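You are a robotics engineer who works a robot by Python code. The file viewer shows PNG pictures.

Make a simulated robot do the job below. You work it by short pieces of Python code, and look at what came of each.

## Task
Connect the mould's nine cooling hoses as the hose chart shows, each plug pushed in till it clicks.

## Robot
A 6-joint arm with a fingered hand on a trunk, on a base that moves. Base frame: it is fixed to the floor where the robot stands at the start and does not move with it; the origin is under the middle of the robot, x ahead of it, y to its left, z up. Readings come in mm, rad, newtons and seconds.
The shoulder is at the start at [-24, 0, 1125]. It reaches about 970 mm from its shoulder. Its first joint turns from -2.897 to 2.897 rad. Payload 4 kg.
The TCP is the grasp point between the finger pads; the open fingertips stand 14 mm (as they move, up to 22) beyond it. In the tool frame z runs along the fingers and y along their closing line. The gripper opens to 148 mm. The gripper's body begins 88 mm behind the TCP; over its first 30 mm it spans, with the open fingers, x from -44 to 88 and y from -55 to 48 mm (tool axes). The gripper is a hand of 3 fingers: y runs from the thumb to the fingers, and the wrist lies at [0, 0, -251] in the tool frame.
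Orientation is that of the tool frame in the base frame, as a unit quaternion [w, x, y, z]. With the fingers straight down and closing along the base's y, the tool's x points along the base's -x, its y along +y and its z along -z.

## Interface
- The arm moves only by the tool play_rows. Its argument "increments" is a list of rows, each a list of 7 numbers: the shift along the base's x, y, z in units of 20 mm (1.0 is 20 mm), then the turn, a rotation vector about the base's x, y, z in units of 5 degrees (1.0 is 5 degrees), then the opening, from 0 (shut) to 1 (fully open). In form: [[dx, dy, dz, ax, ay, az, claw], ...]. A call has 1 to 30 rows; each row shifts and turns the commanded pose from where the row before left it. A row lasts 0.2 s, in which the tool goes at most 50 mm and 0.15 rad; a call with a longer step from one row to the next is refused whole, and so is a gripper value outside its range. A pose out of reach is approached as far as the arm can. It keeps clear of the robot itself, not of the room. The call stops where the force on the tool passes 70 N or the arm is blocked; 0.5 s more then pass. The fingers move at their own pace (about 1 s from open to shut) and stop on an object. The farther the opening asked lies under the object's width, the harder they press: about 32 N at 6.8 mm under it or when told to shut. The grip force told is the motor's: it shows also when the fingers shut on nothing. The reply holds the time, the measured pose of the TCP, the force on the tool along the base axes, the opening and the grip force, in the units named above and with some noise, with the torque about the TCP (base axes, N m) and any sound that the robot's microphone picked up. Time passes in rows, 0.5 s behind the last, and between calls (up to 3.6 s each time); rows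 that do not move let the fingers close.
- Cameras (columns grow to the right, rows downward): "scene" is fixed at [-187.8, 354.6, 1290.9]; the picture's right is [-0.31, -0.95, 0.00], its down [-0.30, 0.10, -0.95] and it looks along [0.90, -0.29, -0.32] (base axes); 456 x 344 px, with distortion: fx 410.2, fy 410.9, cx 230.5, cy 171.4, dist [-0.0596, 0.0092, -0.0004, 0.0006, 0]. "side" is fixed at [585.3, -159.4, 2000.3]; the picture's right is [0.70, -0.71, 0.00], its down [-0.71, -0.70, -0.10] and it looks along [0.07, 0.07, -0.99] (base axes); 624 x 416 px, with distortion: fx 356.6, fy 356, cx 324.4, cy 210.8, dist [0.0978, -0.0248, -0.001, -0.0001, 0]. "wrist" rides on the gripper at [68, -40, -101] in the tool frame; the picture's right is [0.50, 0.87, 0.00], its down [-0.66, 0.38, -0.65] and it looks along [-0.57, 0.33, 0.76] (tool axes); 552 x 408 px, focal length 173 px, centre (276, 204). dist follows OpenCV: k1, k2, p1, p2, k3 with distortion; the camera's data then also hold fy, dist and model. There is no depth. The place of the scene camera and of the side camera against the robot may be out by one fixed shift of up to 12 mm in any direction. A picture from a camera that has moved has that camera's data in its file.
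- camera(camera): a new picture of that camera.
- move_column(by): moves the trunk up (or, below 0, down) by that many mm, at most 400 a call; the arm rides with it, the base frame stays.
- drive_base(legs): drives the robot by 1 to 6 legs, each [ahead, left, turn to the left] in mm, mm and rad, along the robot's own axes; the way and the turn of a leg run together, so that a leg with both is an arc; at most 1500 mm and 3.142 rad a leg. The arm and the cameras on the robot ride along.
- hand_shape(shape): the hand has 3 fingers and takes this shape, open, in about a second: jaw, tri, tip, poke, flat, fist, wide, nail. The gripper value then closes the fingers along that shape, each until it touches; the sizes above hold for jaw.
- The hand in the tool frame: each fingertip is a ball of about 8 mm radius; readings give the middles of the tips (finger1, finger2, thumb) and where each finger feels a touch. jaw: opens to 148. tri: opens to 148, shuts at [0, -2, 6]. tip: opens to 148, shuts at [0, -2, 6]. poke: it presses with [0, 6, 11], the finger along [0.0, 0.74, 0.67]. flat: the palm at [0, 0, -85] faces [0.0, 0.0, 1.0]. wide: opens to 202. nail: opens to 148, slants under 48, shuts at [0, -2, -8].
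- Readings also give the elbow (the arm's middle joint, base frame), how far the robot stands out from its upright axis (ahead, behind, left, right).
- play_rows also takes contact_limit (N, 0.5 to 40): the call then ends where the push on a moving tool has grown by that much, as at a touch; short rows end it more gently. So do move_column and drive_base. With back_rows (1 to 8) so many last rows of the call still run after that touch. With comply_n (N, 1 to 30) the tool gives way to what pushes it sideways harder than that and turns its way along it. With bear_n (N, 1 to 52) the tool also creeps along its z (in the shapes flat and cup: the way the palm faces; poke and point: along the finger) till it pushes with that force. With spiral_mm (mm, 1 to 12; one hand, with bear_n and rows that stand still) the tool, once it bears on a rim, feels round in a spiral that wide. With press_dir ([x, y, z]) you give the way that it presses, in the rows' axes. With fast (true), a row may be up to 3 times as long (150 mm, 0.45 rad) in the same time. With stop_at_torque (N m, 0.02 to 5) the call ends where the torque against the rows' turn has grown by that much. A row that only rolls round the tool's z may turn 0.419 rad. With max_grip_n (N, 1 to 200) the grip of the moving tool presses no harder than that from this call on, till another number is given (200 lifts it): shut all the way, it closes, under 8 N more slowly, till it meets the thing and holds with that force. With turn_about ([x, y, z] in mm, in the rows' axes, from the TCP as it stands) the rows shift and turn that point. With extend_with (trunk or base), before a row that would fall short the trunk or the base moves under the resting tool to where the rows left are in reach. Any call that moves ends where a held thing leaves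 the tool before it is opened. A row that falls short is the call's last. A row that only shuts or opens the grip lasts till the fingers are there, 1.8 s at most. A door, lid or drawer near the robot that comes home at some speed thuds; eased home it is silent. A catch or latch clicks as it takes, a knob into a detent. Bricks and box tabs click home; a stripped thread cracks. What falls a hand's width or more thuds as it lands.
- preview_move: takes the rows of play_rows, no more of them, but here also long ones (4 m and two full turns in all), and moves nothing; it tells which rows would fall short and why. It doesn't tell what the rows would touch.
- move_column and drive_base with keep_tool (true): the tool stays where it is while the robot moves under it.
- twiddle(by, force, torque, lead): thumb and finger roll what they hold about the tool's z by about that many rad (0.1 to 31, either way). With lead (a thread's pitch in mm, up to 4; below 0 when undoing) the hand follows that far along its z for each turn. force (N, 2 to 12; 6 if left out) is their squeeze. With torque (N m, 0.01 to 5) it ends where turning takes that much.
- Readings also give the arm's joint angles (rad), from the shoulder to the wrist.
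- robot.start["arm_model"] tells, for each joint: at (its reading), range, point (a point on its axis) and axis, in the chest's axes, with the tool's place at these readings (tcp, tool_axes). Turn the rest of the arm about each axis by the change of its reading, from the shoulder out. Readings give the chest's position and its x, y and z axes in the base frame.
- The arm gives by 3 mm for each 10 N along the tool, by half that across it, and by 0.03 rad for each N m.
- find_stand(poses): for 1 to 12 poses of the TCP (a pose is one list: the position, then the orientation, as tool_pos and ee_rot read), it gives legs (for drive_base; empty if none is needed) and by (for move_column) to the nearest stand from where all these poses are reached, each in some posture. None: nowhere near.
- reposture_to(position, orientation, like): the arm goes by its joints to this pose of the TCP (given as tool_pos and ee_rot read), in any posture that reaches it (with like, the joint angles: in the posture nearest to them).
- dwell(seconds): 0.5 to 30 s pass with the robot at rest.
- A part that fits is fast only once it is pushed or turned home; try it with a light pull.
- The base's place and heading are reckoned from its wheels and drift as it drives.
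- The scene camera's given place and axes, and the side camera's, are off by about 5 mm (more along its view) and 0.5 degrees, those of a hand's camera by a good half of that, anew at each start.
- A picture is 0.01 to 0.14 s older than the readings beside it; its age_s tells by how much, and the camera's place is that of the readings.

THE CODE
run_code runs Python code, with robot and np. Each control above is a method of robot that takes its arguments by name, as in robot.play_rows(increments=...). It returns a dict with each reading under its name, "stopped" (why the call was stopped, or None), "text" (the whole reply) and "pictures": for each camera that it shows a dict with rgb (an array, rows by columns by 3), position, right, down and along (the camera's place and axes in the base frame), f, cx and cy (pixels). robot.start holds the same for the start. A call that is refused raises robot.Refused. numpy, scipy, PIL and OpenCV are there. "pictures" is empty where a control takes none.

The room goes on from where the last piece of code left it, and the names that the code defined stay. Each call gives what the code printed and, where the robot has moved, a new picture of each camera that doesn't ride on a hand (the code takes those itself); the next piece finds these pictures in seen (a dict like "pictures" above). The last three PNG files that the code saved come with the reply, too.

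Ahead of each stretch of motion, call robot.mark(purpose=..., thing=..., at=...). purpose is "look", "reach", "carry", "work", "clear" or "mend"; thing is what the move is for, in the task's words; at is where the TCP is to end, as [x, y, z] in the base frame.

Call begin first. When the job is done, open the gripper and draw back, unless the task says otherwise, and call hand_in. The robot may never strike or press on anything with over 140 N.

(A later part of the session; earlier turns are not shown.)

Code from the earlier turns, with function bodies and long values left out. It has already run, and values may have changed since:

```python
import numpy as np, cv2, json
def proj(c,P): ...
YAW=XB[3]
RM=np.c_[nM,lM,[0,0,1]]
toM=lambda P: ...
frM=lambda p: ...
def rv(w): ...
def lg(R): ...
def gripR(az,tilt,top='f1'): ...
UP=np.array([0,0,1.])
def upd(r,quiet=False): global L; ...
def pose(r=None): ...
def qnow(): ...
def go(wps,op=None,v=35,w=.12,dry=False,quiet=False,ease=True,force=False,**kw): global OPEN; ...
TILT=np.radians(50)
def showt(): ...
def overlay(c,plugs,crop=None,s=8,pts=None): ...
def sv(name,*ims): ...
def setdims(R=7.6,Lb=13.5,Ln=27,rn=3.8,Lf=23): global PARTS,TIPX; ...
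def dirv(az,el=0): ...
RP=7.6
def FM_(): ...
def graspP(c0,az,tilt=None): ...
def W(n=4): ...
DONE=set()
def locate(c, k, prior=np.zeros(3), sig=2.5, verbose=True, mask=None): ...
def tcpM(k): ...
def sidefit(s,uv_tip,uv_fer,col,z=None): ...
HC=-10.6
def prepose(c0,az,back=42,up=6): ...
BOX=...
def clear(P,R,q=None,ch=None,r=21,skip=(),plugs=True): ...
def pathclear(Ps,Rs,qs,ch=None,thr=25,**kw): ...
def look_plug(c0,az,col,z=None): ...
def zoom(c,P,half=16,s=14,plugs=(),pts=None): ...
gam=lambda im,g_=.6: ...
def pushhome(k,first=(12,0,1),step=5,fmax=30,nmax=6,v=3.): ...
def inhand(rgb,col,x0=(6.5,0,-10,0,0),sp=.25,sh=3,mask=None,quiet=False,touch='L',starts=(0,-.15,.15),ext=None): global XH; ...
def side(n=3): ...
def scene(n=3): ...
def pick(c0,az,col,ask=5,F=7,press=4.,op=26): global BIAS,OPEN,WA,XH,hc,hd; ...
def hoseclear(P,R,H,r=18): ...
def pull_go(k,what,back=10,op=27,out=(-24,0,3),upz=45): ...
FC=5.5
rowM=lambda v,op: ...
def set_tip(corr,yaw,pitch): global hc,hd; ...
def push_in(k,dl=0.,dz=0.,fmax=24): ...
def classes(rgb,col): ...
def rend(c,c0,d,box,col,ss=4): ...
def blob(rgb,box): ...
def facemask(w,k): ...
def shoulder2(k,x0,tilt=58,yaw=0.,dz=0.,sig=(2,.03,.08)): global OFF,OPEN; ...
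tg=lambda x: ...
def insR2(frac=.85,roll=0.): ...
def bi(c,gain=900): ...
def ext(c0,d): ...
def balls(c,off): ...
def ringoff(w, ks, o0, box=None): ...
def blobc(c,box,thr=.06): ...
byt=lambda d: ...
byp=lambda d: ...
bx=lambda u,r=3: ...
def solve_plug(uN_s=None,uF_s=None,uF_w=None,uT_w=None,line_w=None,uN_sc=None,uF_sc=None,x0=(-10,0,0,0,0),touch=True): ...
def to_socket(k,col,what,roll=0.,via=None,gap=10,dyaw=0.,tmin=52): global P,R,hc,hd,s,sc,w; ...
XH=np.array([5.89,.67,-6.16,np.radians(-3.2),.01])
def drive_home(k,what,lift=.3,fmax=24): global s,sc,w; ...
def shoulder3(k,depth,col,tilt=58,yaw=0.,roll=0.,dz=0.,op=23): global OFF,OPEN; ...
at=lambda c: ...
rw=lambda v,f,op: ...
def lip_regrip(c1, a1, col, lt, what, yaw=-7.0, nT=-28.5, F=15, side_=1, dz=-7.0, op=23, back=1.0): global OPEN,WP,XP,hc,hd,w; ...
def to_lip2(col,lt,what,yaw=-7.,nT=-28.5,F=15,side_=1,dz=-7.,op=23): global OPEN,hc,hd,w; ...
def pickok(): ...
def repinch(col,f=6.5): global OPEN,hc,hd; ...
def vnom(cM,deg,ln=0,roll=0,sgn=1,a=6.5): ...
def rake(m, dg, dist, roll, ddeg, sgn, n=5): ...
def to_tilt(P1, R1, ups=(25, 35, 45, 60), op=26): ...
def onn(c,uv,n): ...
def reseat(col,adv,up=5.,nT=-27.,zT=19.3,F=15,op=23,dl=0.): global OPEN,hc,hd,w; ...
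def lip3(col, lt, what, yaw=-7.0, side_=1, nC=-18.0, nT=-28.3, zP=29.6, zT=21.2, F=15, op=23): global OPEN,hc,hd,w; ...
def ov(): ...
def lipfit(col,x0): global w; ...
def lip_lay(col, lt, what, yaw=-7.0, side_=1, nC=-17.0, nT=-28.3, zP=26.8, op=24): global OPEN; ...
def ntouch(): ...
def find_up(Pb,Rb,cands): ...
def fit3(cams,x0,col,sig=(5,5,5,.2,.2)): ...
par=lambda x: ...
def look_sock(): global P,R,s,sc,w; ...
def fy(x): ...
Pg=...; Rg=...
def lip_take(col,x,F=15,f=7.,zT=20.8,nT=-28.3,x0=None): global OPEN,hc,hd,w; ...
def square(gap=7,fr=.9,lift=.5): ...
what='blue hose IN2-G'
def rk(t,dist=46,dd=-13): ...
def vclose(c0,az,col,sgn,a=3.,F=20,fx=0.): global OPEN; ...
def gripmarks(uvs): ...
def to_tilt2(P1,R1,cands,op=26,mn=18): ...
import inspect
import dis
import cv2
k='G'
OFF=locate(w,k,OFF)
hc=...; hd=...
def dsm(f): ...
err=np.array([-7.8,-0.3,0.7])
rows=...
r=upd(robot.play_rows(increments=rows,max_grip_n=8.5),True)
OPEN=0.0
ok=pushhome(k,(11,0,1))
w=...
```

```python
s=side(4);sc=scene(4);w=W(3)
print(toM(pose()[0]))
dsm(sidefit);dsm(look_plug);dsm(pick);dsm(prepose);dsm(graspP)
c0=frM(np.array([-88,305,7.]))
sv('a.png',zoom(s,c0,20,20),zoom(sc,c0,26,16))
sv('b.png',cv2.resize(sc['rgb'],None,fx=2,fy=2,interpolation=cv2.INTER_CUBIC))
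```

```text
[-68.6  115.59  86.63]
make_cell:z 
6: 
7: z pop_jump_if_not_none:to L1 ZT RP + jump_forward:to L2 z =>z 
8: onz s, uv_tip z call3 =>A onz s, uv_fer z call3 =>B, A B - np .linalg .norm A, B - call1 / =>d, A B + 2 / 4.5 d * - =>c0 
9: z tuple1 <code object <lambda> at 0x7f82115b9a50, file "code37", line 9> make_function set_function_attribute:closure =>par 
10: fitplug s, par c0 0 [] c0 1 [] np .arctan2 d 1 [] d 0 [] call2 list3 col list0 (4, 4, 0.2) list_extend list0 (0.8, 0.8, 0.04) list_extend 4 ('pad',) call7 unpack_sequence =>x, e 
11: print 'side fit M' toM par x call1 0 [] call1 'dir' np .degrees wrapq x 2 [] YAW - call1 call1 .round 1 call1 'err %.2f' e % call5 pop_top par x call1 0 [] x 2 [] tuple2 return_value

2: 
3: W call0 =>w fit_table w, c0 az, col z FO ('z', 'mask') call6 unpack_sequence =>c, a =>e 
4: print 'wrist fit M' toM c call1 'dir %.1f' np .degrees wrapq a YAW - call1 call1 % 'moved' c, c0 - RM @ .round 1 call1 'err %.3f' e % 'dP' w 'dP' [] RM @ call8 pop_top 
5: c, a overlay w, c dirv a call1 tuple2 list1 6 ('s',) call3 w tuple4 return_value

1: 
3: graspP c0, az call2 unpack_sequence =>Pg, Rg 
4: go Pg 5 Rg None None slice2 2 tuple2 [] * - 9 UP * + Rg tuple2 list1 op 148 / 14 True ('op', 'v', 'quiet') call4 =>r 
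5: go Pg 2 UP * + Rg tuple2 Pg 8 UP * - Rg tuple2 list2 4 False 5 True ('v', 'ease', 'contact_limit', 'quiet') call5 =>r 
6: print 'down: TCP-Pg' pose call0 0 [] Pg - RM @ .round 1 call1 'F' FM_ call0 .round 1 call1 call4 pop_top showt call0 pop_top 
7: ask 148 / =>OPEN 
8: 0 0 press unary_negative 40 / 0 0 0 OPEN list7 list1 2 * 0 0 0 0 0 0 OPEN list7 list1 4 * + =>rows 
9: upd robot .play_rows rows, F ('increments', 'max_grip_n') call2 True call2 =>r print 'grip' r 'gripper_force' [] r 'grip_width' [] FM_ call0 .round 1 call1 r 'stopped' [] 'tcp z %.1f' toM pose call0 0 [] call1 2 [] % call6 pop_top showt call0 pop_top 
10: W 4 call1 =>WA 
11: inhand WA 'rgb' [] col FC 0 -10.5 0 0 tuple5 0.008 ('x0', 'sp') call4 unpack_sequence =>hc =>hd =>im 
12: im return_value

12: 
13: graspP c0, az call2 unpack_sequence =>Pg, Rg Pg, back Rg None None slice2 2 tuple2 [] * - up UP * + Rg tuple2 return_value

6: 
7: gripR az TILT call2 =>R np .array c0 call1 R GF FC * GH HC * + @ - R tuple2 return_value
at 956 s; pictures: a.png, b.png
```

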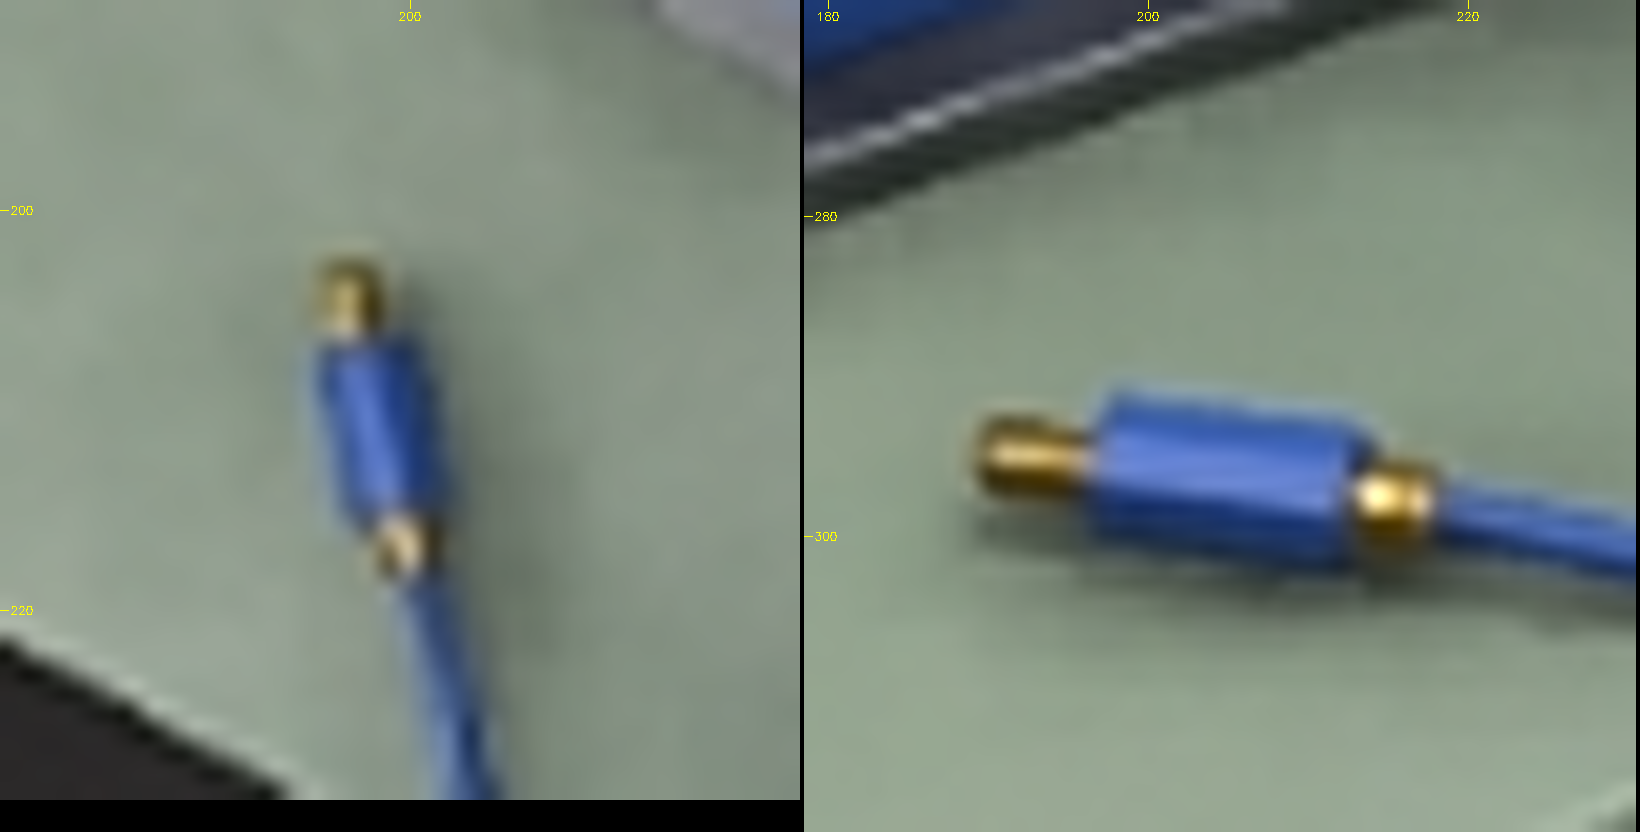

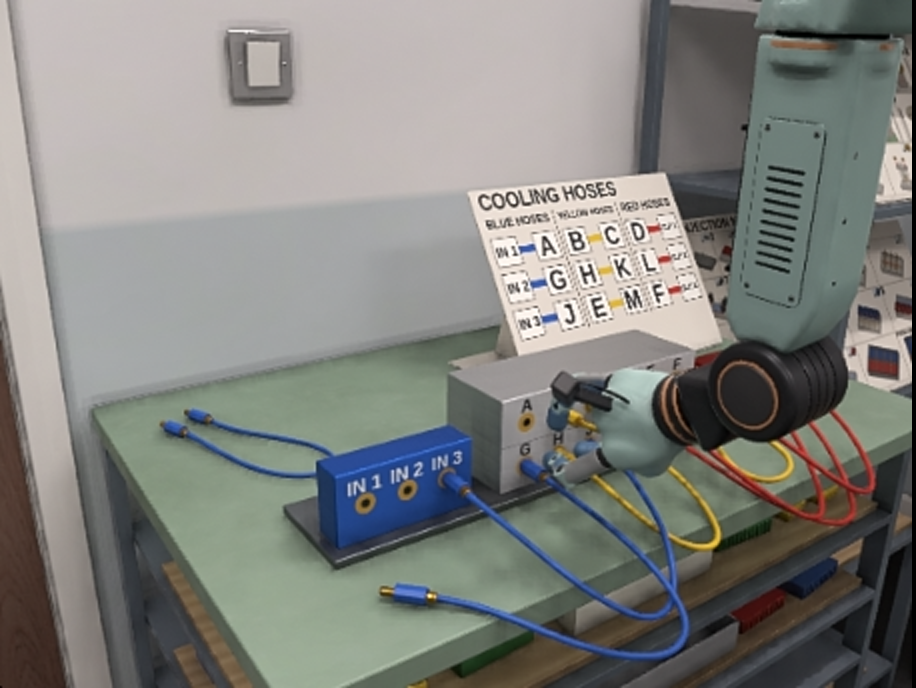

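```python
c0,az=sidefit(s,(197,204.2),(199.65,217),'B')
dsm(lip_lay);dsm(lip_take);dsm(lipfit);dsm(go)
print(TILT,FC,HC,RP,TIPX)
P1,R1=prepose(c0,az,38,8)
P,R=pose()
print(toM(P1),qnow())
mid=(frM(np.array([-100,215,105.])),rv(lg(R1@R.T)*0.5)@R)
Ps,Rs,qs=go([mid,(P1+UP*25,R1),(P1,R1)],op=26/148,dry=True)
pathclear(Ps,Rs,26)
```

```text
side fit M [-93.65 307.99   7.6 ] dir 42.8 err 0.29
make_cell:P2 
11: 
14: pose call0 unpack_sequence =>P, R gripR YAW np .radians yaw call1 + np .radians 51 call1 call2 =>R2 
15: R2 hc TIPX hd * + @ RM @ =>tipo float np .clip XH 0 [] XH 2 [] 10.8 + 0.8 * + 3 11.3 call3 call1 =>f_ 
16: frM nC, f_ - lt, tipo 1 [] - side_ 0.8 * + zP max 0 7 f_ - call2 0.4 * + list3 call1 =>P2 rv lg R2, R .T @ call1 0.7 * call1 R @ =>Rm P2 tuple1 <code object <lambda> at 0x7f82112d32d0, file "code319", line 16> make_function set_function_attribute:closure =>M2 
17: P RM np .array list0 (-1, 0, 10) list_extend call1 @ + rv lg R2, R .T @ call1 0.1 * call1 R @ tuple2 M2 -24 5 side_ * 5 list3 call1 Rm tuple2 M2 -13 6 side_ * 4.5 list3 call1 R2 tuple2 M2 -3 4 side_ * 3.5 list3 call1 R2 tuple2 P2 R2 tuple2 list5 =>wp 
18: robot .mark 'carry' what ', plug onto the lip for a firm grip' + list map float P2 call2 call1 ('purpose', 'thing', 'at') call3 pop_top 
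19: go wp 10 0.11 True False ('v', 'w', 'quiet', 'ease') call5 =>r FM_ call0 =>F print 'at lip' r 'stopped' [] toM pose call0 0 [] call1 .round 1 call1 F .round 1 call1 call4 pop_top showt call0 pop_top 
20: gam overlay W 1 call1 list0 (240, 140, 325, 230) 6 call4 0.7 call2 =>i1 
21: r 'stopped' [] to_bool pop_jump_if_true:to L1 L .get 'touch' call1 to_bool pop_jump_if_false:to L1 np .abs F call1 .max call0 5 bool(>) pop_jump_if_false:to L2 print 'CHECK lip' call1 pop_top None i1 list1 tuple2 return_value 
22: pose call0 unpack_sequence =>P, R toM P call1 =>m toM P, R hc @ + call1 =>cM np .clip nT m 0 [] - -9 0 call3 =>b np .array b b np .tan np .radians yaw call1 call1 * 0 list3 call1 =>d 
23: robot .mark 'reach' what ', firm grip on the plug at the lip' + list map float P RM d @ + 6 UP * - call2 call1 ('purpose', 'thing', 'at') call3 pop_top 
24: op 148 / =>OPEN upd robot .play_rows rowM list0 (0, 0, 0) list_extend OPEN call2 rowM d OPEN call2 list2 ('increments',) call1 True call2 =>r print 'open' toM pose call0 0 [] call1 .round 1 call1 FM_ call0 .round 1 call1 call3 pop_top showt call0 pop_top 
25: lipfit col m 0 [] f_ + cM 1 [] np .radians yaw call1 list3 call2 unpack_sequence =>x =>e =>i2 x e tuple2 i1 i2 list2 tuple2 return_value

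1: 
3: pose call0 unpack_sequence =>P, R np .degrees x 3 [] call1 =>p np .clip x 2 [] -0.48 0.48 call3 =>yw gripR YAW yw + np .radians np .clip 52 p 0.3 * + 52 58 call3 call1 call2 =>R2 
4: min nT, x 0 [] f np .cos yw call1 * - call2 =>n frM n, x 1 [] n, x 0 [] - np .tan yw call1 * + zT list3 call1 =>P2, P2 P - RM @ =>d print 'take' d .round 1 call1 call2 pop_top 
5: np .hypot d None 2 binary_slice call0 2.5 bool(>) pop_jump_if_false:to L1 P2, P 2 [] P2 2 [] - UP * 0.9 * + R2 tuple2 list1 jump_forward:to L2 list0 P2, R2 tuple2 list1 + =>wp 
6: mkpath wp 7 0.1 False ('v', 'w', 'ease') call4 unpack_sequence =>Ps =>Rs torows Ps Rs OPEN call3 rowM list0 (0, 0, 0) list_extend OPEN call2 rowM list0 (0, 0, 0.01) list_extend 0 call2 list2 + rowM list0 (0, 0, 0) list_extend 0 call2 list1 2 * + =>rows 
7: 0 =>OPEN upd robot .play_rows rows F ('increments', 'max_grip_n') call2 True call2 =>r print 'regrip' r 'stopped' [] r 'gripper_force' [] r 'grip_width' [] FM_ call0 .round 1 call1 toM pose call0 0 [] call1 .round 1 call1 call6 pop_top showt call0 pop_top 
8: W 2 call1 =>w inhand w 'rgb' [] col float np .clip x 0 [] n - np .cos yw call1 / 4 18 call3 call1 0 -5 0 -0.05 tuple5 0.2 (0, -0.1) facemask w 'IN1' call2 ('x0', 'sp', 'starts', 'mask') call6 unpack_sequence =>hc =>hd =>im2 pose call0 unpack_sequence =>P, R 
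9: print 'centre' toM P, R hc @ + call1 .round 1 call1 'axis' R hd @ RM @ .round 2 call1 call4 pop_top im2 return_value
make_cell:n0 make_cell:z0 
1: 
3: W 2 call1 =>w -14.5 OFF nM @ + =>n0 7.5 OFF 2 [] + =>z0 
4: n0 z0 tuple2 <code object par at 0x7f821165f4c0, file "code319", line 4> make_function set_function_attribute:closure =>par 
6: fmask w 'rgb' [] col call2 facemask w 'IN1' call2 * =>M list0 =>out 
7: ((0, 0.03), (-5, 0.2), (-10, 0.33)) get_iter for_iter:to L2 unpack_sequence =>dn, p 
8: fitplug w par, x0 0 [] dn + x0 1 [] x0 2 [] p list4 col list0 (5, 2.5, 0.1, 0.12) list_extend list0 (0.3, 0.3, 0.015, 0.015) list_extend M call7 unpack_sequence =>x, e out .append e, x tuple2 call1 pop_top jump_backward:to L1 
7: end_for pop_top 
9: out .sort <code object <lambda> at 0x7f8210890490, file "code319", line 9> make_function ('key',) call1 pop_top out 0 [] unpack_sequence =>e, x print 'on lip: centre' toM par x call1 0 [] call1 .round 1 call1 'yaw,pitch' np .degrees x 2 None binary_slice call1 .round 1 call1 out get_iter o swap list0 swap get_iter for_iter:to L4 =>o round float o 0 [] call1 3 call2 list_append jump_backward:to L3 end_for pop_top swap =>o call5 pop_top 
10: x, e gam overlay w par x call1 list1 (240, 140, 325, 230) 6 call4 0.7 call2 tuple3 return_value swap pop_top 
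9: swap =>o reraise

43: 
45: mkpath wps, v w, ease ('ease',) call4 unpack_sequence =>Ps, Rs chk Ps, Rs dry copy to_bool pop_jump_if_true:to L1 pop_top quiet to_bool unary_not ('verbose',) call3 unpack_sequence =>ok, qs 
46: dry to_bool pop_jump_if_false:to L2 Ps, Rs qs tuple3 return_value 
47: ok to_bool pop_jump_if_true:to L3 force to_bool pop_jump_if_true:to L3 Exception 'path not ok' call1 raise_varargs 
48: op pop_jump_if_none:to L4 op =>OPEN 
49: torows Ps, Rs OPEN call3 =>rows 
50: range 0 len rows call1 30 call3 get_iter for_iter:to L7 =>i 
51: upd robot .play_rows () 'increments' rows, i i 30 + binary_slice map1 kw dict_merge call1 quiet call2 =>r 
52: r 'stopped' [] to_bool pop_jump_if_true:to L6 jump_backward:to L5 
53: print 'STOPPED' r 'stopped' [] call2 pop_top pop_top 
54: r return_value 
50: end_for pop_top 
54: r return_value
0.8726646259971648 5.5 -10.6 7.6 27.5
[-119.03  284.47   50.63] [ 0.46  0.67  2.35 -0.34 -0.96  1.11]
rows 9 ikerr 0.0000 margin 0.15 maxstep 0.12 minJ6 0.82 qend [ 0.34  0.69  2.31 -0.99 -0.85  1.15]
Traceback (most recent call last):
  File "code385", line 9, in <module>
    pathclear(Ps,Rs,26)
    ~~~~~~~~~^^^^^^^^^^
  File "code46", line 37, in pathclear
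    for i,(p,r_,q) in enumerate(zip(Ps,Rs,qs)):
                                ~~~^^^^^^^^^^
TypeError: 'int' object is not iterable
at 956 s; pictures: none, as the robot has not moved
```

```python
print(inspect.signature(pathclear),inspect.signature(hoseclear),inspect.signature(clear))
pathclear(Ps,Rs,qs,26)
print([toM(p).round(0) for p in Ps])
Pg,Rg=graspP(c0,az)
Ps2,Rs2,qs2=go([mid,(P1+UP*25,R1),(P1,R1),(Pg,Rg)],op=26/148,dry=True)
pathclear(Ps2,Rs2,qs2,26)
dsm(hoseclear)
```

```text
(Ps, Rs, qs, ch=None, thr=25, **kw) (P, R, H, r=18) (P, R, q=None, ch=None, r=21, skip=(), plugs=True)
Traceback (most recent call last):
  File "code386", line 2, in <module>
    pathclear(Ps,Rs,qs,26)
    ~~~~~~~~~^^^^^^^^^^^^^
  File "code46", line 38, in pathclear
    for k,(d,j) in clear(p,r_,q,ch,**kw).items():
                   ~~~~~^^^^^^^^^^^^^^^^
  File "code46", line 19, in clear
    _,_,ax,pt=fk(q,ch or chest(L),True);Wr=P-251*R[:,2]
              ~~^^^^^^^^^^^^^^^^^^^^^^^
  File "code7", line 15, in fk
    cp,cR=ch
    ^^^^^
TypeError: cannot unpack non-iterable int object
at 956 s; pictures: none, as the robot has not moved
```

```python
pathclear(Ps,Rs,qs,r=21)
print([toM(p).round(0).tolist() for p in Ps])
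Pg,Rg=graspP(c0,az)
Ps2,Rs2,qs2=go([mid,(P1+UP*25,R1),(P1,R1),(Pg,Rg)],op=26/148,dry=True)
pathclear(Ps2,Rs2,qs2,r=21)
dsm(hoseclear)
dsm(clear)
```

```text
clear {}
[[-69.0, 116.0, 87.0], [-73.0, 128.0, 91.0], [-81.0, 152.0, 98.0], [-90.0, 183.0, 103.0], [-99.0, 210.0, 105.0], [-106.0, 237.0, 103.0], [-114.0, 264.0, 95.0], [-118.0, 282.0, 83.0], [-119.0, 284.0, 64.0], [-119.0, 284.0, 51.0]]
rows 11 ikerr 0.0000 margin 0.15 maxstep 0.13 minJ6 0.82 qend [ 0.27  0.79  2.22 -0.91 -0.85  1.12]
clear {'table': (-1.4, 'sph11', 'row11')}

6: 
7: hand_spheres r call1 =>s_, P s_ None None slice2 None 3 slice2 tuple2 [] R .T @ + O - RM @ =>C_ np .linalg .norm C_ None None slice2 None tuple2 [] H None [] - 2 ('axis',) call2 s_ None None slice2 3 4 slice2 tuple2 [] - 3.3 - =>d np .unravel_index d .argmin call0 d .shape call2 =>i round d .min call0 1 call2 int i 0 [] call1 H, i 1 [] [] tuple3 return_value

16: 
17: hand_spheres r call1 =>s, P s None None slice2 None 3 slice2 tuple2 [] R .T @ + O - RM @ =>C_, s None None slice2 3 tuple2 [] =>rad list range len s call1 call1 call1 =>idx 
18: q pop_jump_if_none:to L6 
19: fk q, ch copy to_bool pop_jump_if_true:to L1 pop_top chest L call1 True call3 unpack_sequence pop_top =>_, ax =>pt, P 251 R None None slice2 2 tuple2 [] * - =>Wr 
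20: np .array np .linspace 0.15 1 7 call3 get_iter t swap list0 swap get_iter for_iter:to L3 =>t, Wr pt 2 [] Wr - t * + list_append jump_backward:to L2 end_for pop_top swap =>t (0.3, 0.6) get_iter t swap list0 swap get_iter for_iter:to L5 =>t, pt 1 [] pt 2 [] pt 1 [] - t * + list_append jump_backward:to L4 end_for pop_top swap =>t + call1 =>ex 
21: np .vstack C_ ex O - RM @ list2 call1 =>C_ np .r_ rad np .full len ex call1 62 call2 tuple2 [] =>rad 
22: map0 =>out 
23: BOX .items call0 get_iter for_iter:to L10 unpack_sequence =>k unpack_sequence =>lo =>hi 
24: k skip contains_op pop_jump_if_false:to L8 jump_backward:to L7 
25: np .linalg .norm np .maximum np .maximum lo C_ - C_ hi - call2 0 call2 1 ('axis',) call2 rad - =>d 
26: k 'table' bool(==) pop_jump_if_false:to L9 d list0 (0, 10, 20) list_extend copy copy [] 9 += swap swap => 
27: d .min call0 int d .argmin call0 call1 tuple2 out k => jump_backward:to L7 
23: end_for pop_top 
28: CHP 1 [] CHP 0 [] - =>u CHP 2 [] CHP 0 [] - =>v np .clip np .linalg .lstsq np .c_ u v tuple2 [] C_ CHP 0 [] - .T None ('rcond',) call3 0 [] 0 1 call3 .T =>ab 
29: np .linalg .norm C_ CHP 0 [] - ab np .array u v list2 call1 @ - 1 ('axis',) call2 rad - =>d d .min call0 int d .argmin call0 call1 tuple2 out 'chart' => 
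30: plugs to_bool pop_jump_if_false:to L14 
31: DONE get_iter for_iter:to L13 =>k 
32: k skip contains_op pop_jump_if_false:to L12 jump_backward:to L11 
33: toM MOD k [] call1 =>m np .clip C_ None None slice2 0 tuple2 [] -36 0 call3 =>t np .linalg .norm C_ np .c_ t np .full len t call1 m 1 [] call2 np .full len t call1 m 2 [] call2 tuple3 [] - 1 ('axis',) call2 rad - 7.7 - =>d d .min call0 int d .argmin call0 call1 tuple2 out 'plug' k + => jump_backward:to L11 
31: end_for pop_top 
34: out return_value swap pop_top 
20: swap =>t reraise swap pop_top swap =>t reraise
at 956 s; pictures: none, as the robot has not moved
```

```python
robot.mark(purpose='reach',thing=what+', its free plug',at=list(map(float,Pg)))
r=go([mid,(P1+UP*25,R1),(P1,R1)],op=26/148,quiet=True)
print(r['stopped'],FM_())
w=W(4)
OFF1=locate(w,'IN2',OFF)
c1,a1,im,w=look_plug(c0,az,'B')
sv('a.png',im);sv('b.png',cv2.resize(w['rgb'],None,fx=2,fy=2,interpolation=cv2.INTER_CUBIC))
print(OFF1)
```

```text
None [ 0.12  0.38 -1.4 ]
rings [] off M [-3.57  2.4   0.87] res None dP [-0.88 -1.66  1.41]
wrist fit M [-97.68 309.32   7.6 ] dir 45.1 moved [-4.   1.3  0. ] err 0.112 dP [-0.88 -1.66  1.41]
[-4.12  1.25  0.87]
at 958 s; pictures: scene, side, a.png, b.png
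```

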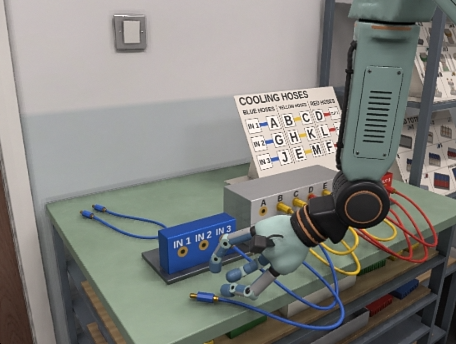

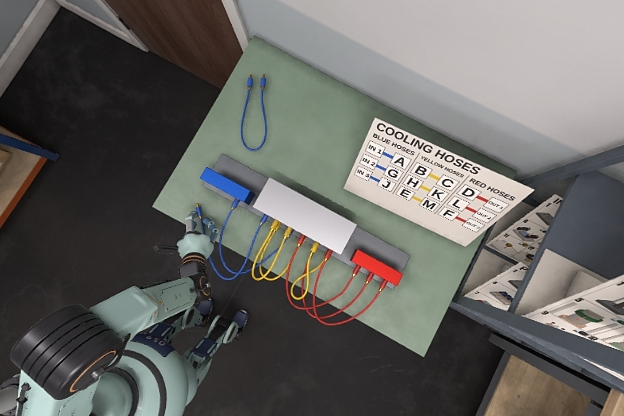

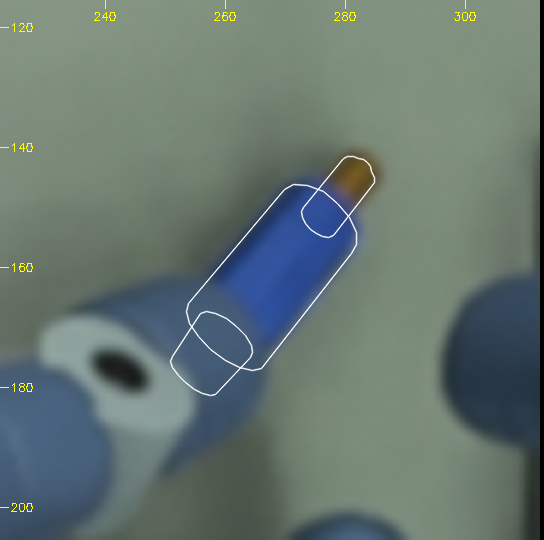

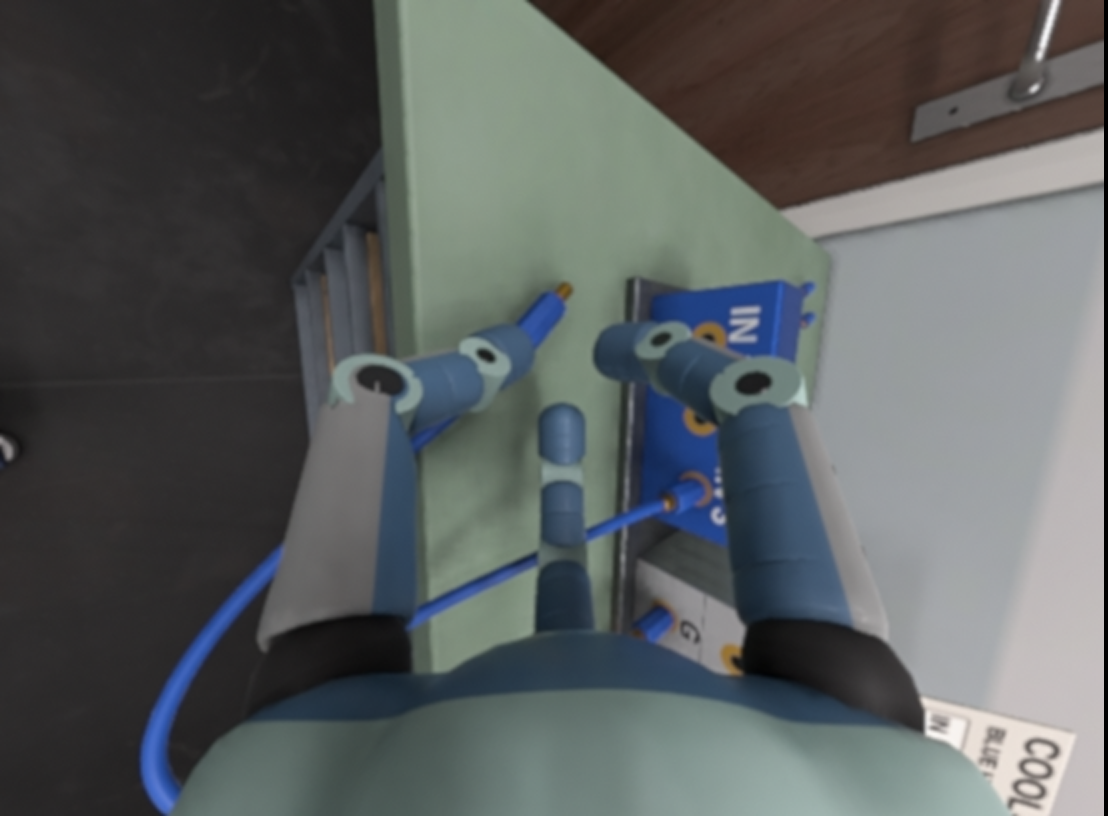

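```python
def ptsM(lst): return np.array([frM(np.array(p,float))+OFF1 for p in lst])
pts=ptsM([(-14.5,342,0),(-14.5,342,10),(0,342,10),(0,332,10),(0,332,82),(0,301,47),(0,256,47),(0,211,47),(-14.5,300,10),(-14.5,300,0),(0,300,10)])
print(BOX)
print(np.round([proj(w,p) for p in pts],1))
sv('a.png',gam(zoom(w,pts[3],45,10,pts=pts),0.7))
sv('b.png',gam(zoom(s,pts[3],22,20,pts=pts-OFF1),0.7),gam(zoom(sc,pts[3],28,16,pts=pts-OFF1),0.7))
```

```text
{'mould': ([0, -145, 0], [98, 145, 112.5]), 'blue': ([0, 181, 0], [38, 332, 82.5]), 'red': ([-2, -332, 0], [38, -181, 82.5]), 'plate': ([-16, -342, 0], [105, 342, 7.5]), 'table': ([-150, -512, -860], [500, 446, 0]), 'wall': ([515, -2000, -860], [600, 2000, 1500]), 'shelf': ([25, -1200, -860], [520, -525, 1200]), 'bench': ([-1000, -1500, -860], [10, -640, 100])}
[[[313.3 137.6]]

 [[320.  136.3]]

 [[326.5 138.1]]

 [[326.  146.1]]

 [[389.5 137.9]]

 [[352.1 170. ]]

 [[348.9 207.7]]

 [[346.  242.9]]

 [[318.2 170.9]]

 [[311.8 170.9]]

 [[324.6 171.1]]]
Traceback (most recent call last):
  File "code389", line 5, in <module>
    sv('a.png',gam(zoom(w,pts[3],45,10,pts=pts),0.7))
                   ~~~~^^^^^^^^^^^^^^^^^^^^^^^^
  File "code52", line 5, in zoom
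    u,v=proj(c,P)[0];return overlay(c,plugs,(int(u)-half,int(v)-half,int(u)+half,int(v)+half),s,pts)
                            ~~~~~~~^^^^^^^^^^^^^^^^^^^^^^^^^^^^^^^^^^^^^^^^^^^^^^^^^^^^^^^^^^^^^^^^^
  File "code19", line 52, in overlay
    im=grid(c['rgb'],None,crop,s,20,pts)
  File "code2", line 20, in grid
    for u,v in pts:
        ^^^
ValueError: too many values to unpack (expected 2)
at 958 s; pictures: none, as the robot has not moved
```

```python
lst=[(-14.5,342,0),(-14.5,342,7.5),(0,342,7.5),(0,332,7.5),(0,332,82),(0,301,47),(0,256,47),(0,211,47),(-14.5,300,7.5),(-14.5,300,0),(0,300,7.5),(38,332,82),(105,342,7.5)]
pts=ptsM(lst)
pp=lambda c,ps: np.array([proj(c,p)[0] for p in ps])
sv('a.png',gam(zoom(w,pts[3]+20*UP,50,10,pts=pp(w,pts)),0.7))
sv('b.png',gam(zoom(s,pts[3],22,20,pts=pp(s,pts-OFF1)),0.7),gam(zoom(sc,pts[3],32,14,pts=pp(sc,pts-OFF1)),0.7))
```

```text
at 958 s; pictures: a.png, b.png
```

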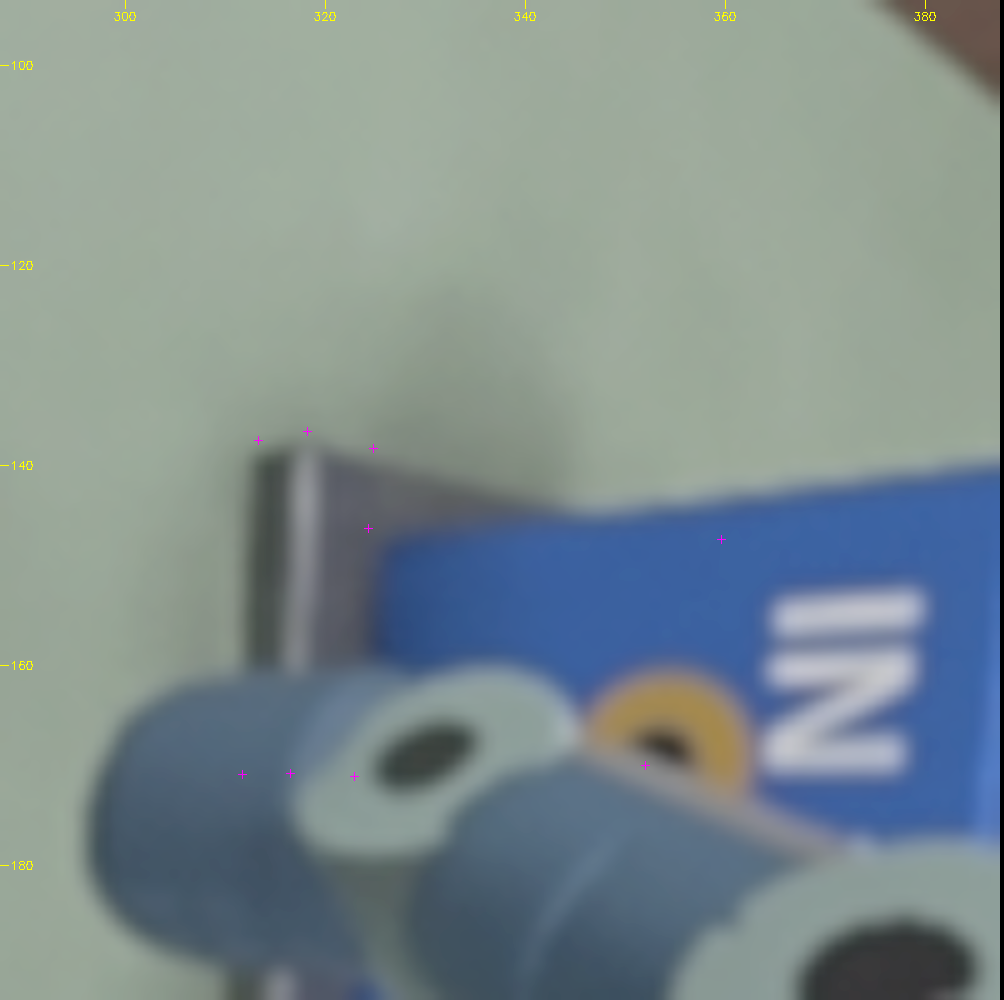

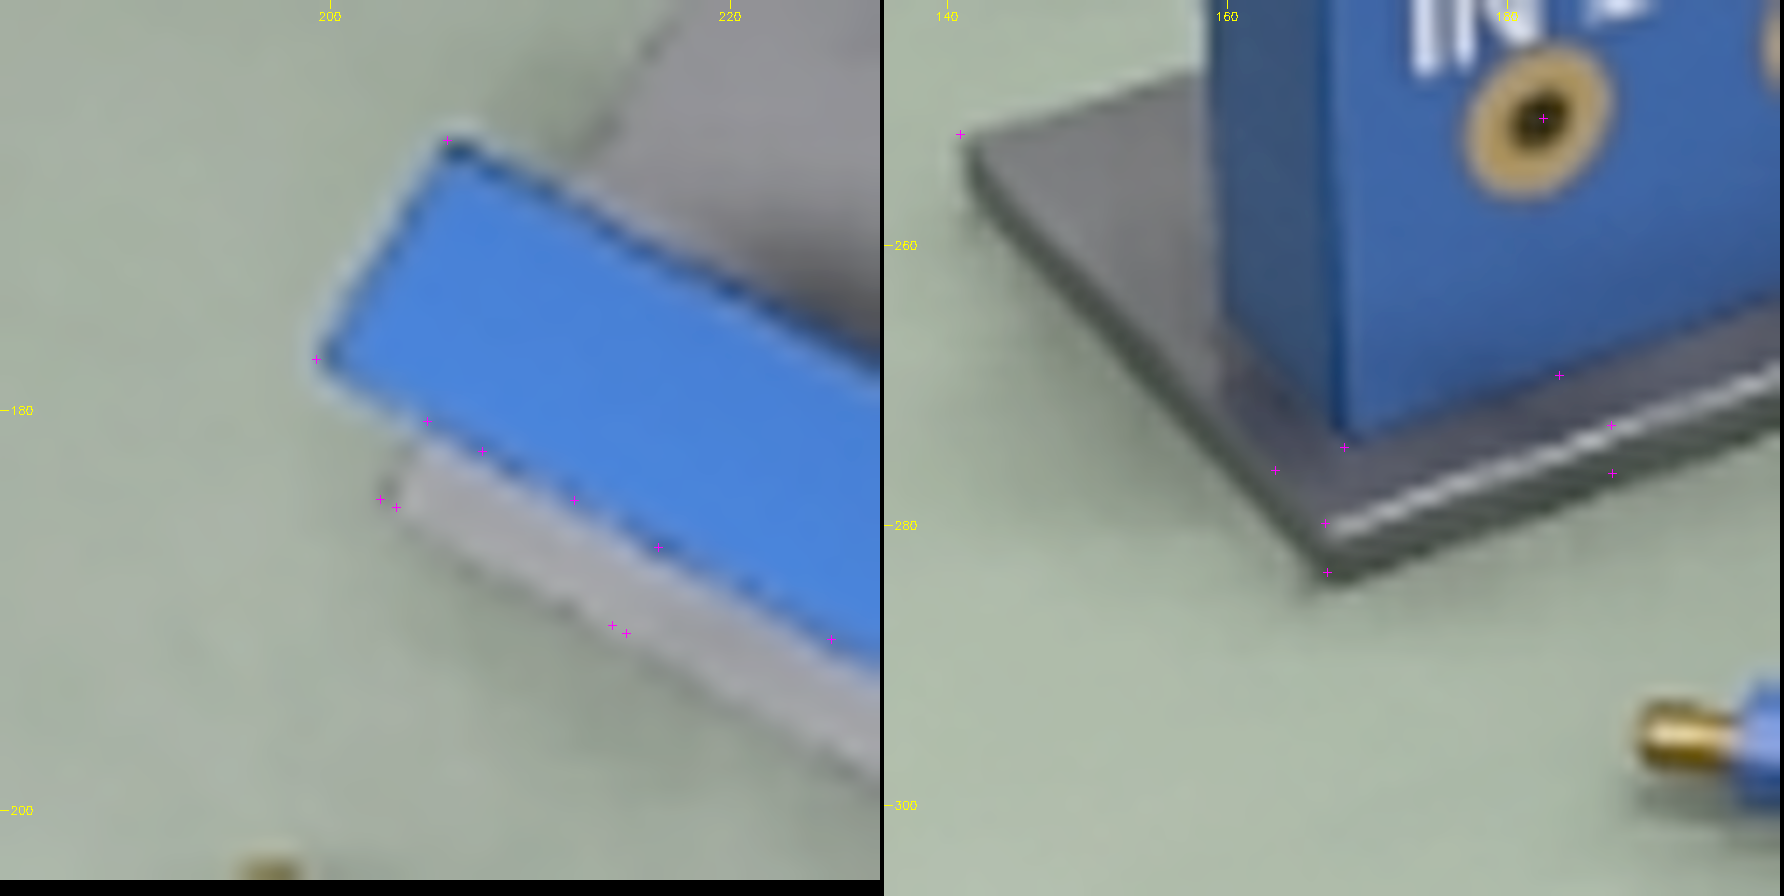

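```python
am=(a1+az)/2
im=pick(c1-1*dirv(a1),am,'B',F=5,ask=6.5,press=2.5)
sv('a.png',im)
print(XH)
```

```text
STOPPED stopped in row 6: the force on the tool changed by as much as was asked; the commanded pose now lies on the row's line, as far along as the tool got
down: TCP-Pg [1.1 1.4 2.2] F [ 0.  -0.2  2.5]
tips(f,s,h) [[17.4, 0.5, 12.6], [-1.9, 18.5, -11.3], [-2.0, -17.3, -11.2]] touch [None, None, [2.0, -15.1, -21.5]]
grip 4.8 15.5 [-0.1  0.8  2.8] None tcp z 19.2
tips(f,s,h) [[8.1, -0.6, 5.0], [0.6, 13.3, -7.4], [-0.7, -12.5, -8.7]] touch [[10.8, -1.6, -2.9], [-0.0, 8.3, -8.6], [1.0, -8.7, -13.0]]
in hand [  8.08  -0.86 -11.21] yaw,pitch [-5.91 -0.45] tip [ 35.43  -3.69 -11.43] alts [(0.14, -0.4)] res [ 0.33 -1.79]
[  8.08  -0.86 -11.21  -0.1   -0.01]
at 962 s; pictures: scene, side, a.png
```

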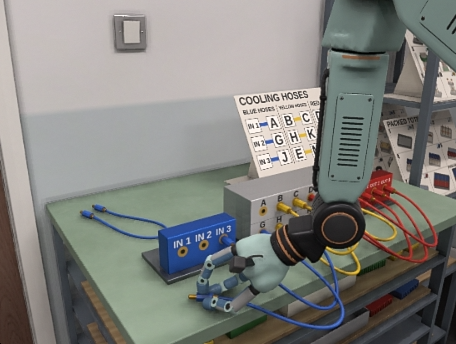

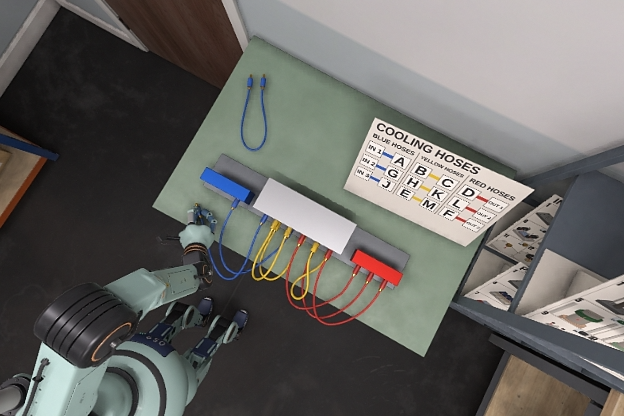

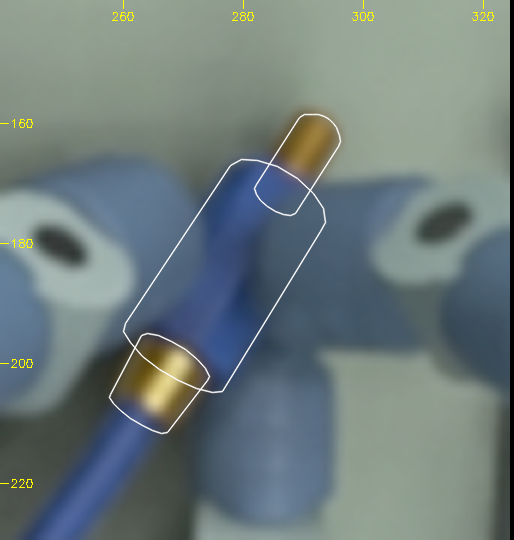

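```python
w=W(3);s=side(4);sc=scene(4)
P,R=pose()
print(toM(P),toM(P+R@hc),(R@hd)@RM, np.degrees(np.arctan2(*((R@hd)@RM)[[1,0]])))
pl=[(P+R@hc-OFF1,R@hd)]
sv('b.png',gam(zoom(s,P+R@hc,14,26,plugs=pl),0.7),gam(zoom(sc,P+R@hc,20,20,plugs=pl),0.7))
dsm(solve_plug);dsm(ov)
```

```text
[-102.6   305.01   19.23] [-97.36 311.33   8.09] [0.65 0.76 0.  ] 49.78394295524671
make_cell:uN_s make_cell:uF_s make_cell:uF_w make_cell:uT_w make_cell:line_w make_cell:uN_sc make_cell:uF_sc make_cell:x0 make_cell:T_ make_cell:par 
5: 
6: pose call0 unpack_sequence =>P, R 
7: <code object par at 0x7f8211652cc0, file "code224", line 7> make_function =>par 
9: touch to_bool pop_jump_if_false:to L5 L .get 'touch' call1 copy to_bool pop_jump_if_true:to L1 pop_top list0 get_iter t swap list0 swap get_iter for_iter:to L4 =>t isinstance t list tuple np .ndarray tuple3 call2 to_bool pop_jump_if_true:to L3 jump_backward:to L2 P, R np .array t call1 @ + OFF - list_append jump_backward:to L2 end_for pop_top swap =>t jump_forward:to L6 list0 =>T_ 
10: T_ line_w par uF_s uF_sc uF_w uN_s uN_sc uT_w x0 tuple10 <code object f at 0x557e685c83c0, file "code224", line 10> make_function set_function_attribute:closure =>f 
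23: least_squares f x0 call2 =>o par o .x call1 unpack_sequence =>c, d print 'tip' o .x None 3 binary_slice .round 1 call1 'yaw,pitch' np .degrees o .x 3 None binary_slice call1 .round 1 call1 'res' o .fun None -5 binary_slice .round 1 call1 'sd' np .sqrt np .diag np .linalg .inv o .jac .T o .jac @ call1 call1 call1 None 3 binary_slice .round 1 call1 call8 pop_top 
24: R .T c OFF + P - @ R .T d @ =>dd =>h print 'in hand' gco h call1 .round 1 call1 gco dd call1 .round 2 call1 call3 pop_top h dd tuple2 return_value swap pop_top 
9: swap =>t reraise

4: 
5: pose call0 unpack_sequence =>P, R P, R hc @ + OFF - R hd @ tuple2 list1 =>pl 
6: sv 'b.png' gam overlay w P, R hc @ + R hd @ tuple2 list1 (250, 140, 330, 222) 7 proj w MOD k [] OFF + 11.2 E * + call2 call5 0.55 call2 gam zoom sc MOD k [] 24 nM * - 12 24 pl ('plugs',) call5 0.6 call2 gam zoom s MOD k [] 30 nM * - 12 24 pl ('plugs',) call5 0.7 call2 call4 pop_top return_const:None
at 962 s; pictures: b.png
```

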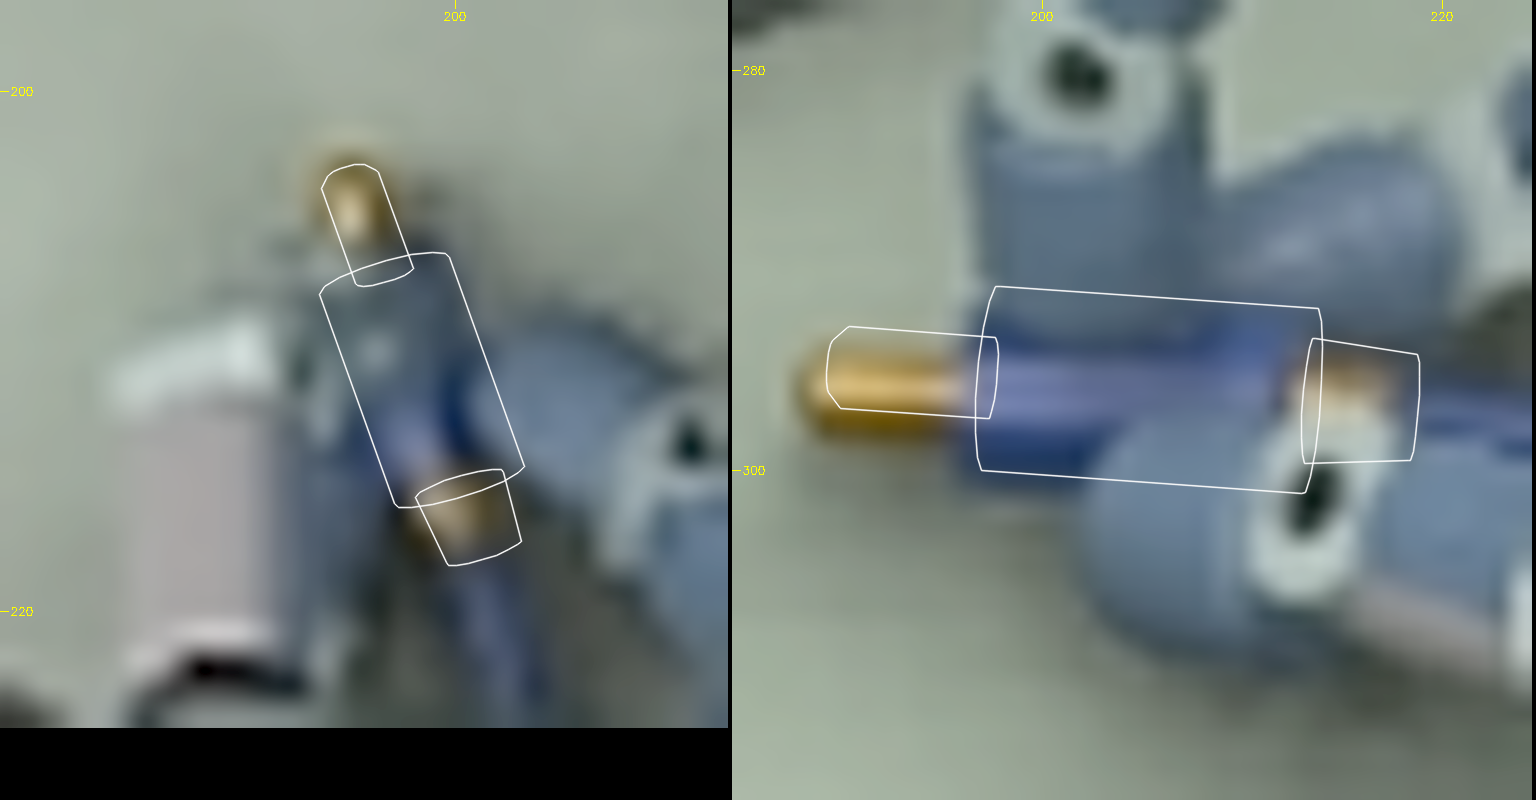

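```python
def corner_carry(cM,yaw,what,dry=False):
    P,R=pose()
    R2=gripR(YAW+np.radians(yaw),np.radians(51))
    P2=frM(np.array(cM,float))-R2@hc
    M2=lambda v:P2+RM@np.array(v,float)
    Rm=rv(lg(R2@R.T)*0.7)@R
    wp=[(P+RM@np.array([0,0,10.]),rv(lg(R2@R.T)*0.1)@R),(M2([-28,-3,5]),Rm),(M2([-14,0,4.5]),R2),(M2([-3,0.5,3]),R2),(P2,R2)]
    if dry:
        Ps,Rs,qs=go(wp,v=10,w=0.11,dry=True,ease=False);pathclear(Ps,Rs,qs,r=14,thr=8)
        print([toM(p+r_@(hc+TIPX*hd)).round(0).tolist() for p,r_ in zip(Ps,Rs)]);return
    robot.mark(purpose='carry',thing=what+', plug onto the plate\'s corner for a firm grip',at=list(map(float,P2)))
    r=go(wp,v=10,w=0.11,quiet=True,ease=False);F=FM_()
    P,R=pose()
    print('at lip',r['stopped'],toM(P).round(1),F.round(1),toM(P+R@hc));showt()
    return r
corner_carry((-18.3,333.8,17.3),20,what,dry=True)
```

```text
rows 10 ikerr 0.0000 margin 0.30 maxstep 0.14 minJ6 0.75 qend [ 0.04  0.79  2.13 -0.27 -0.75  1.1 ]
clear {'blue': (4.1, 'sph3', 'row10'), 'plate': (4.8, 'sph10', 'row10'), 'table': (2.2, 'sph11', 'row0')}
[[-80.0, 332.0, 8.0], [-79.0, 331.0, 18.0], [-70.0, 333.0, 20.0], [-60.0, 336.0, 21.0], [-51.0, 339.0, 22.0], [-42.0, 342.0, 22.0], [-32.0, 345.0, 22.0], [-22.0, 347.0, 22.0], [-12.0, 346.0, 22.0], [-2.0, 346.0, 22.0], [6.0, 346.0, 18.0]]
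at 962 s; pictures: none, as the robot has not moved
```

```python
r=corner_carry((-18.3,333.8,17.3),20,what)
w=W(3);s=side(4);sc=scene(4)
P,R=pose()
hc1,hd1,im=inhand(w['rgb'],'B',x0=tuple(XH),sp=0.1,starts=(0,),mask=facemask(w,'IN1'))
pl=[(P+R@hc1-OFF1,R@hd1)]
print(toM(P+R@hc1),(R@hd1)@RM)
sv('a.png',gam(overlay(w,[(P+R@hc1,R@hd1)],(240,125,340,230),7,pp(w,pts)),0.6))
sv('b.png',gam(zoom(s,P+R@hc,14,26,plugs=pl,pts=pp(s,pts-OFF1)),0.7),gam(zoom(sc,P+R@hc,20,20,plugs=pl,pts=pp(sc,pts-OFF1)),0.7))
```

```text
at lip None [-28.  329.3  25.7] [-4.7  0.7  2.9] [-20.58 332.81  14.63]
tips(f,s,h) [[9.3, -0.9, 5.0], [1.1, 13.3, -9.6], [-1.1, -14.7, -10.2]] touch [None, [-0.2, 6.8, -9.9], [0.0, -9.0, -10.9]]
in hand [  7.34  -1.63 -11.25] yaw,pitch [-7.38  4.91] tip [34.51 -5.15 -8.9 ] alts [(0.107, 4.9)] res [1.3]
[-21.54 333.29  14.57] [0.88 0.46 0.1 ]
at 964 s; pictures: scene, side, a.png, b.png
```

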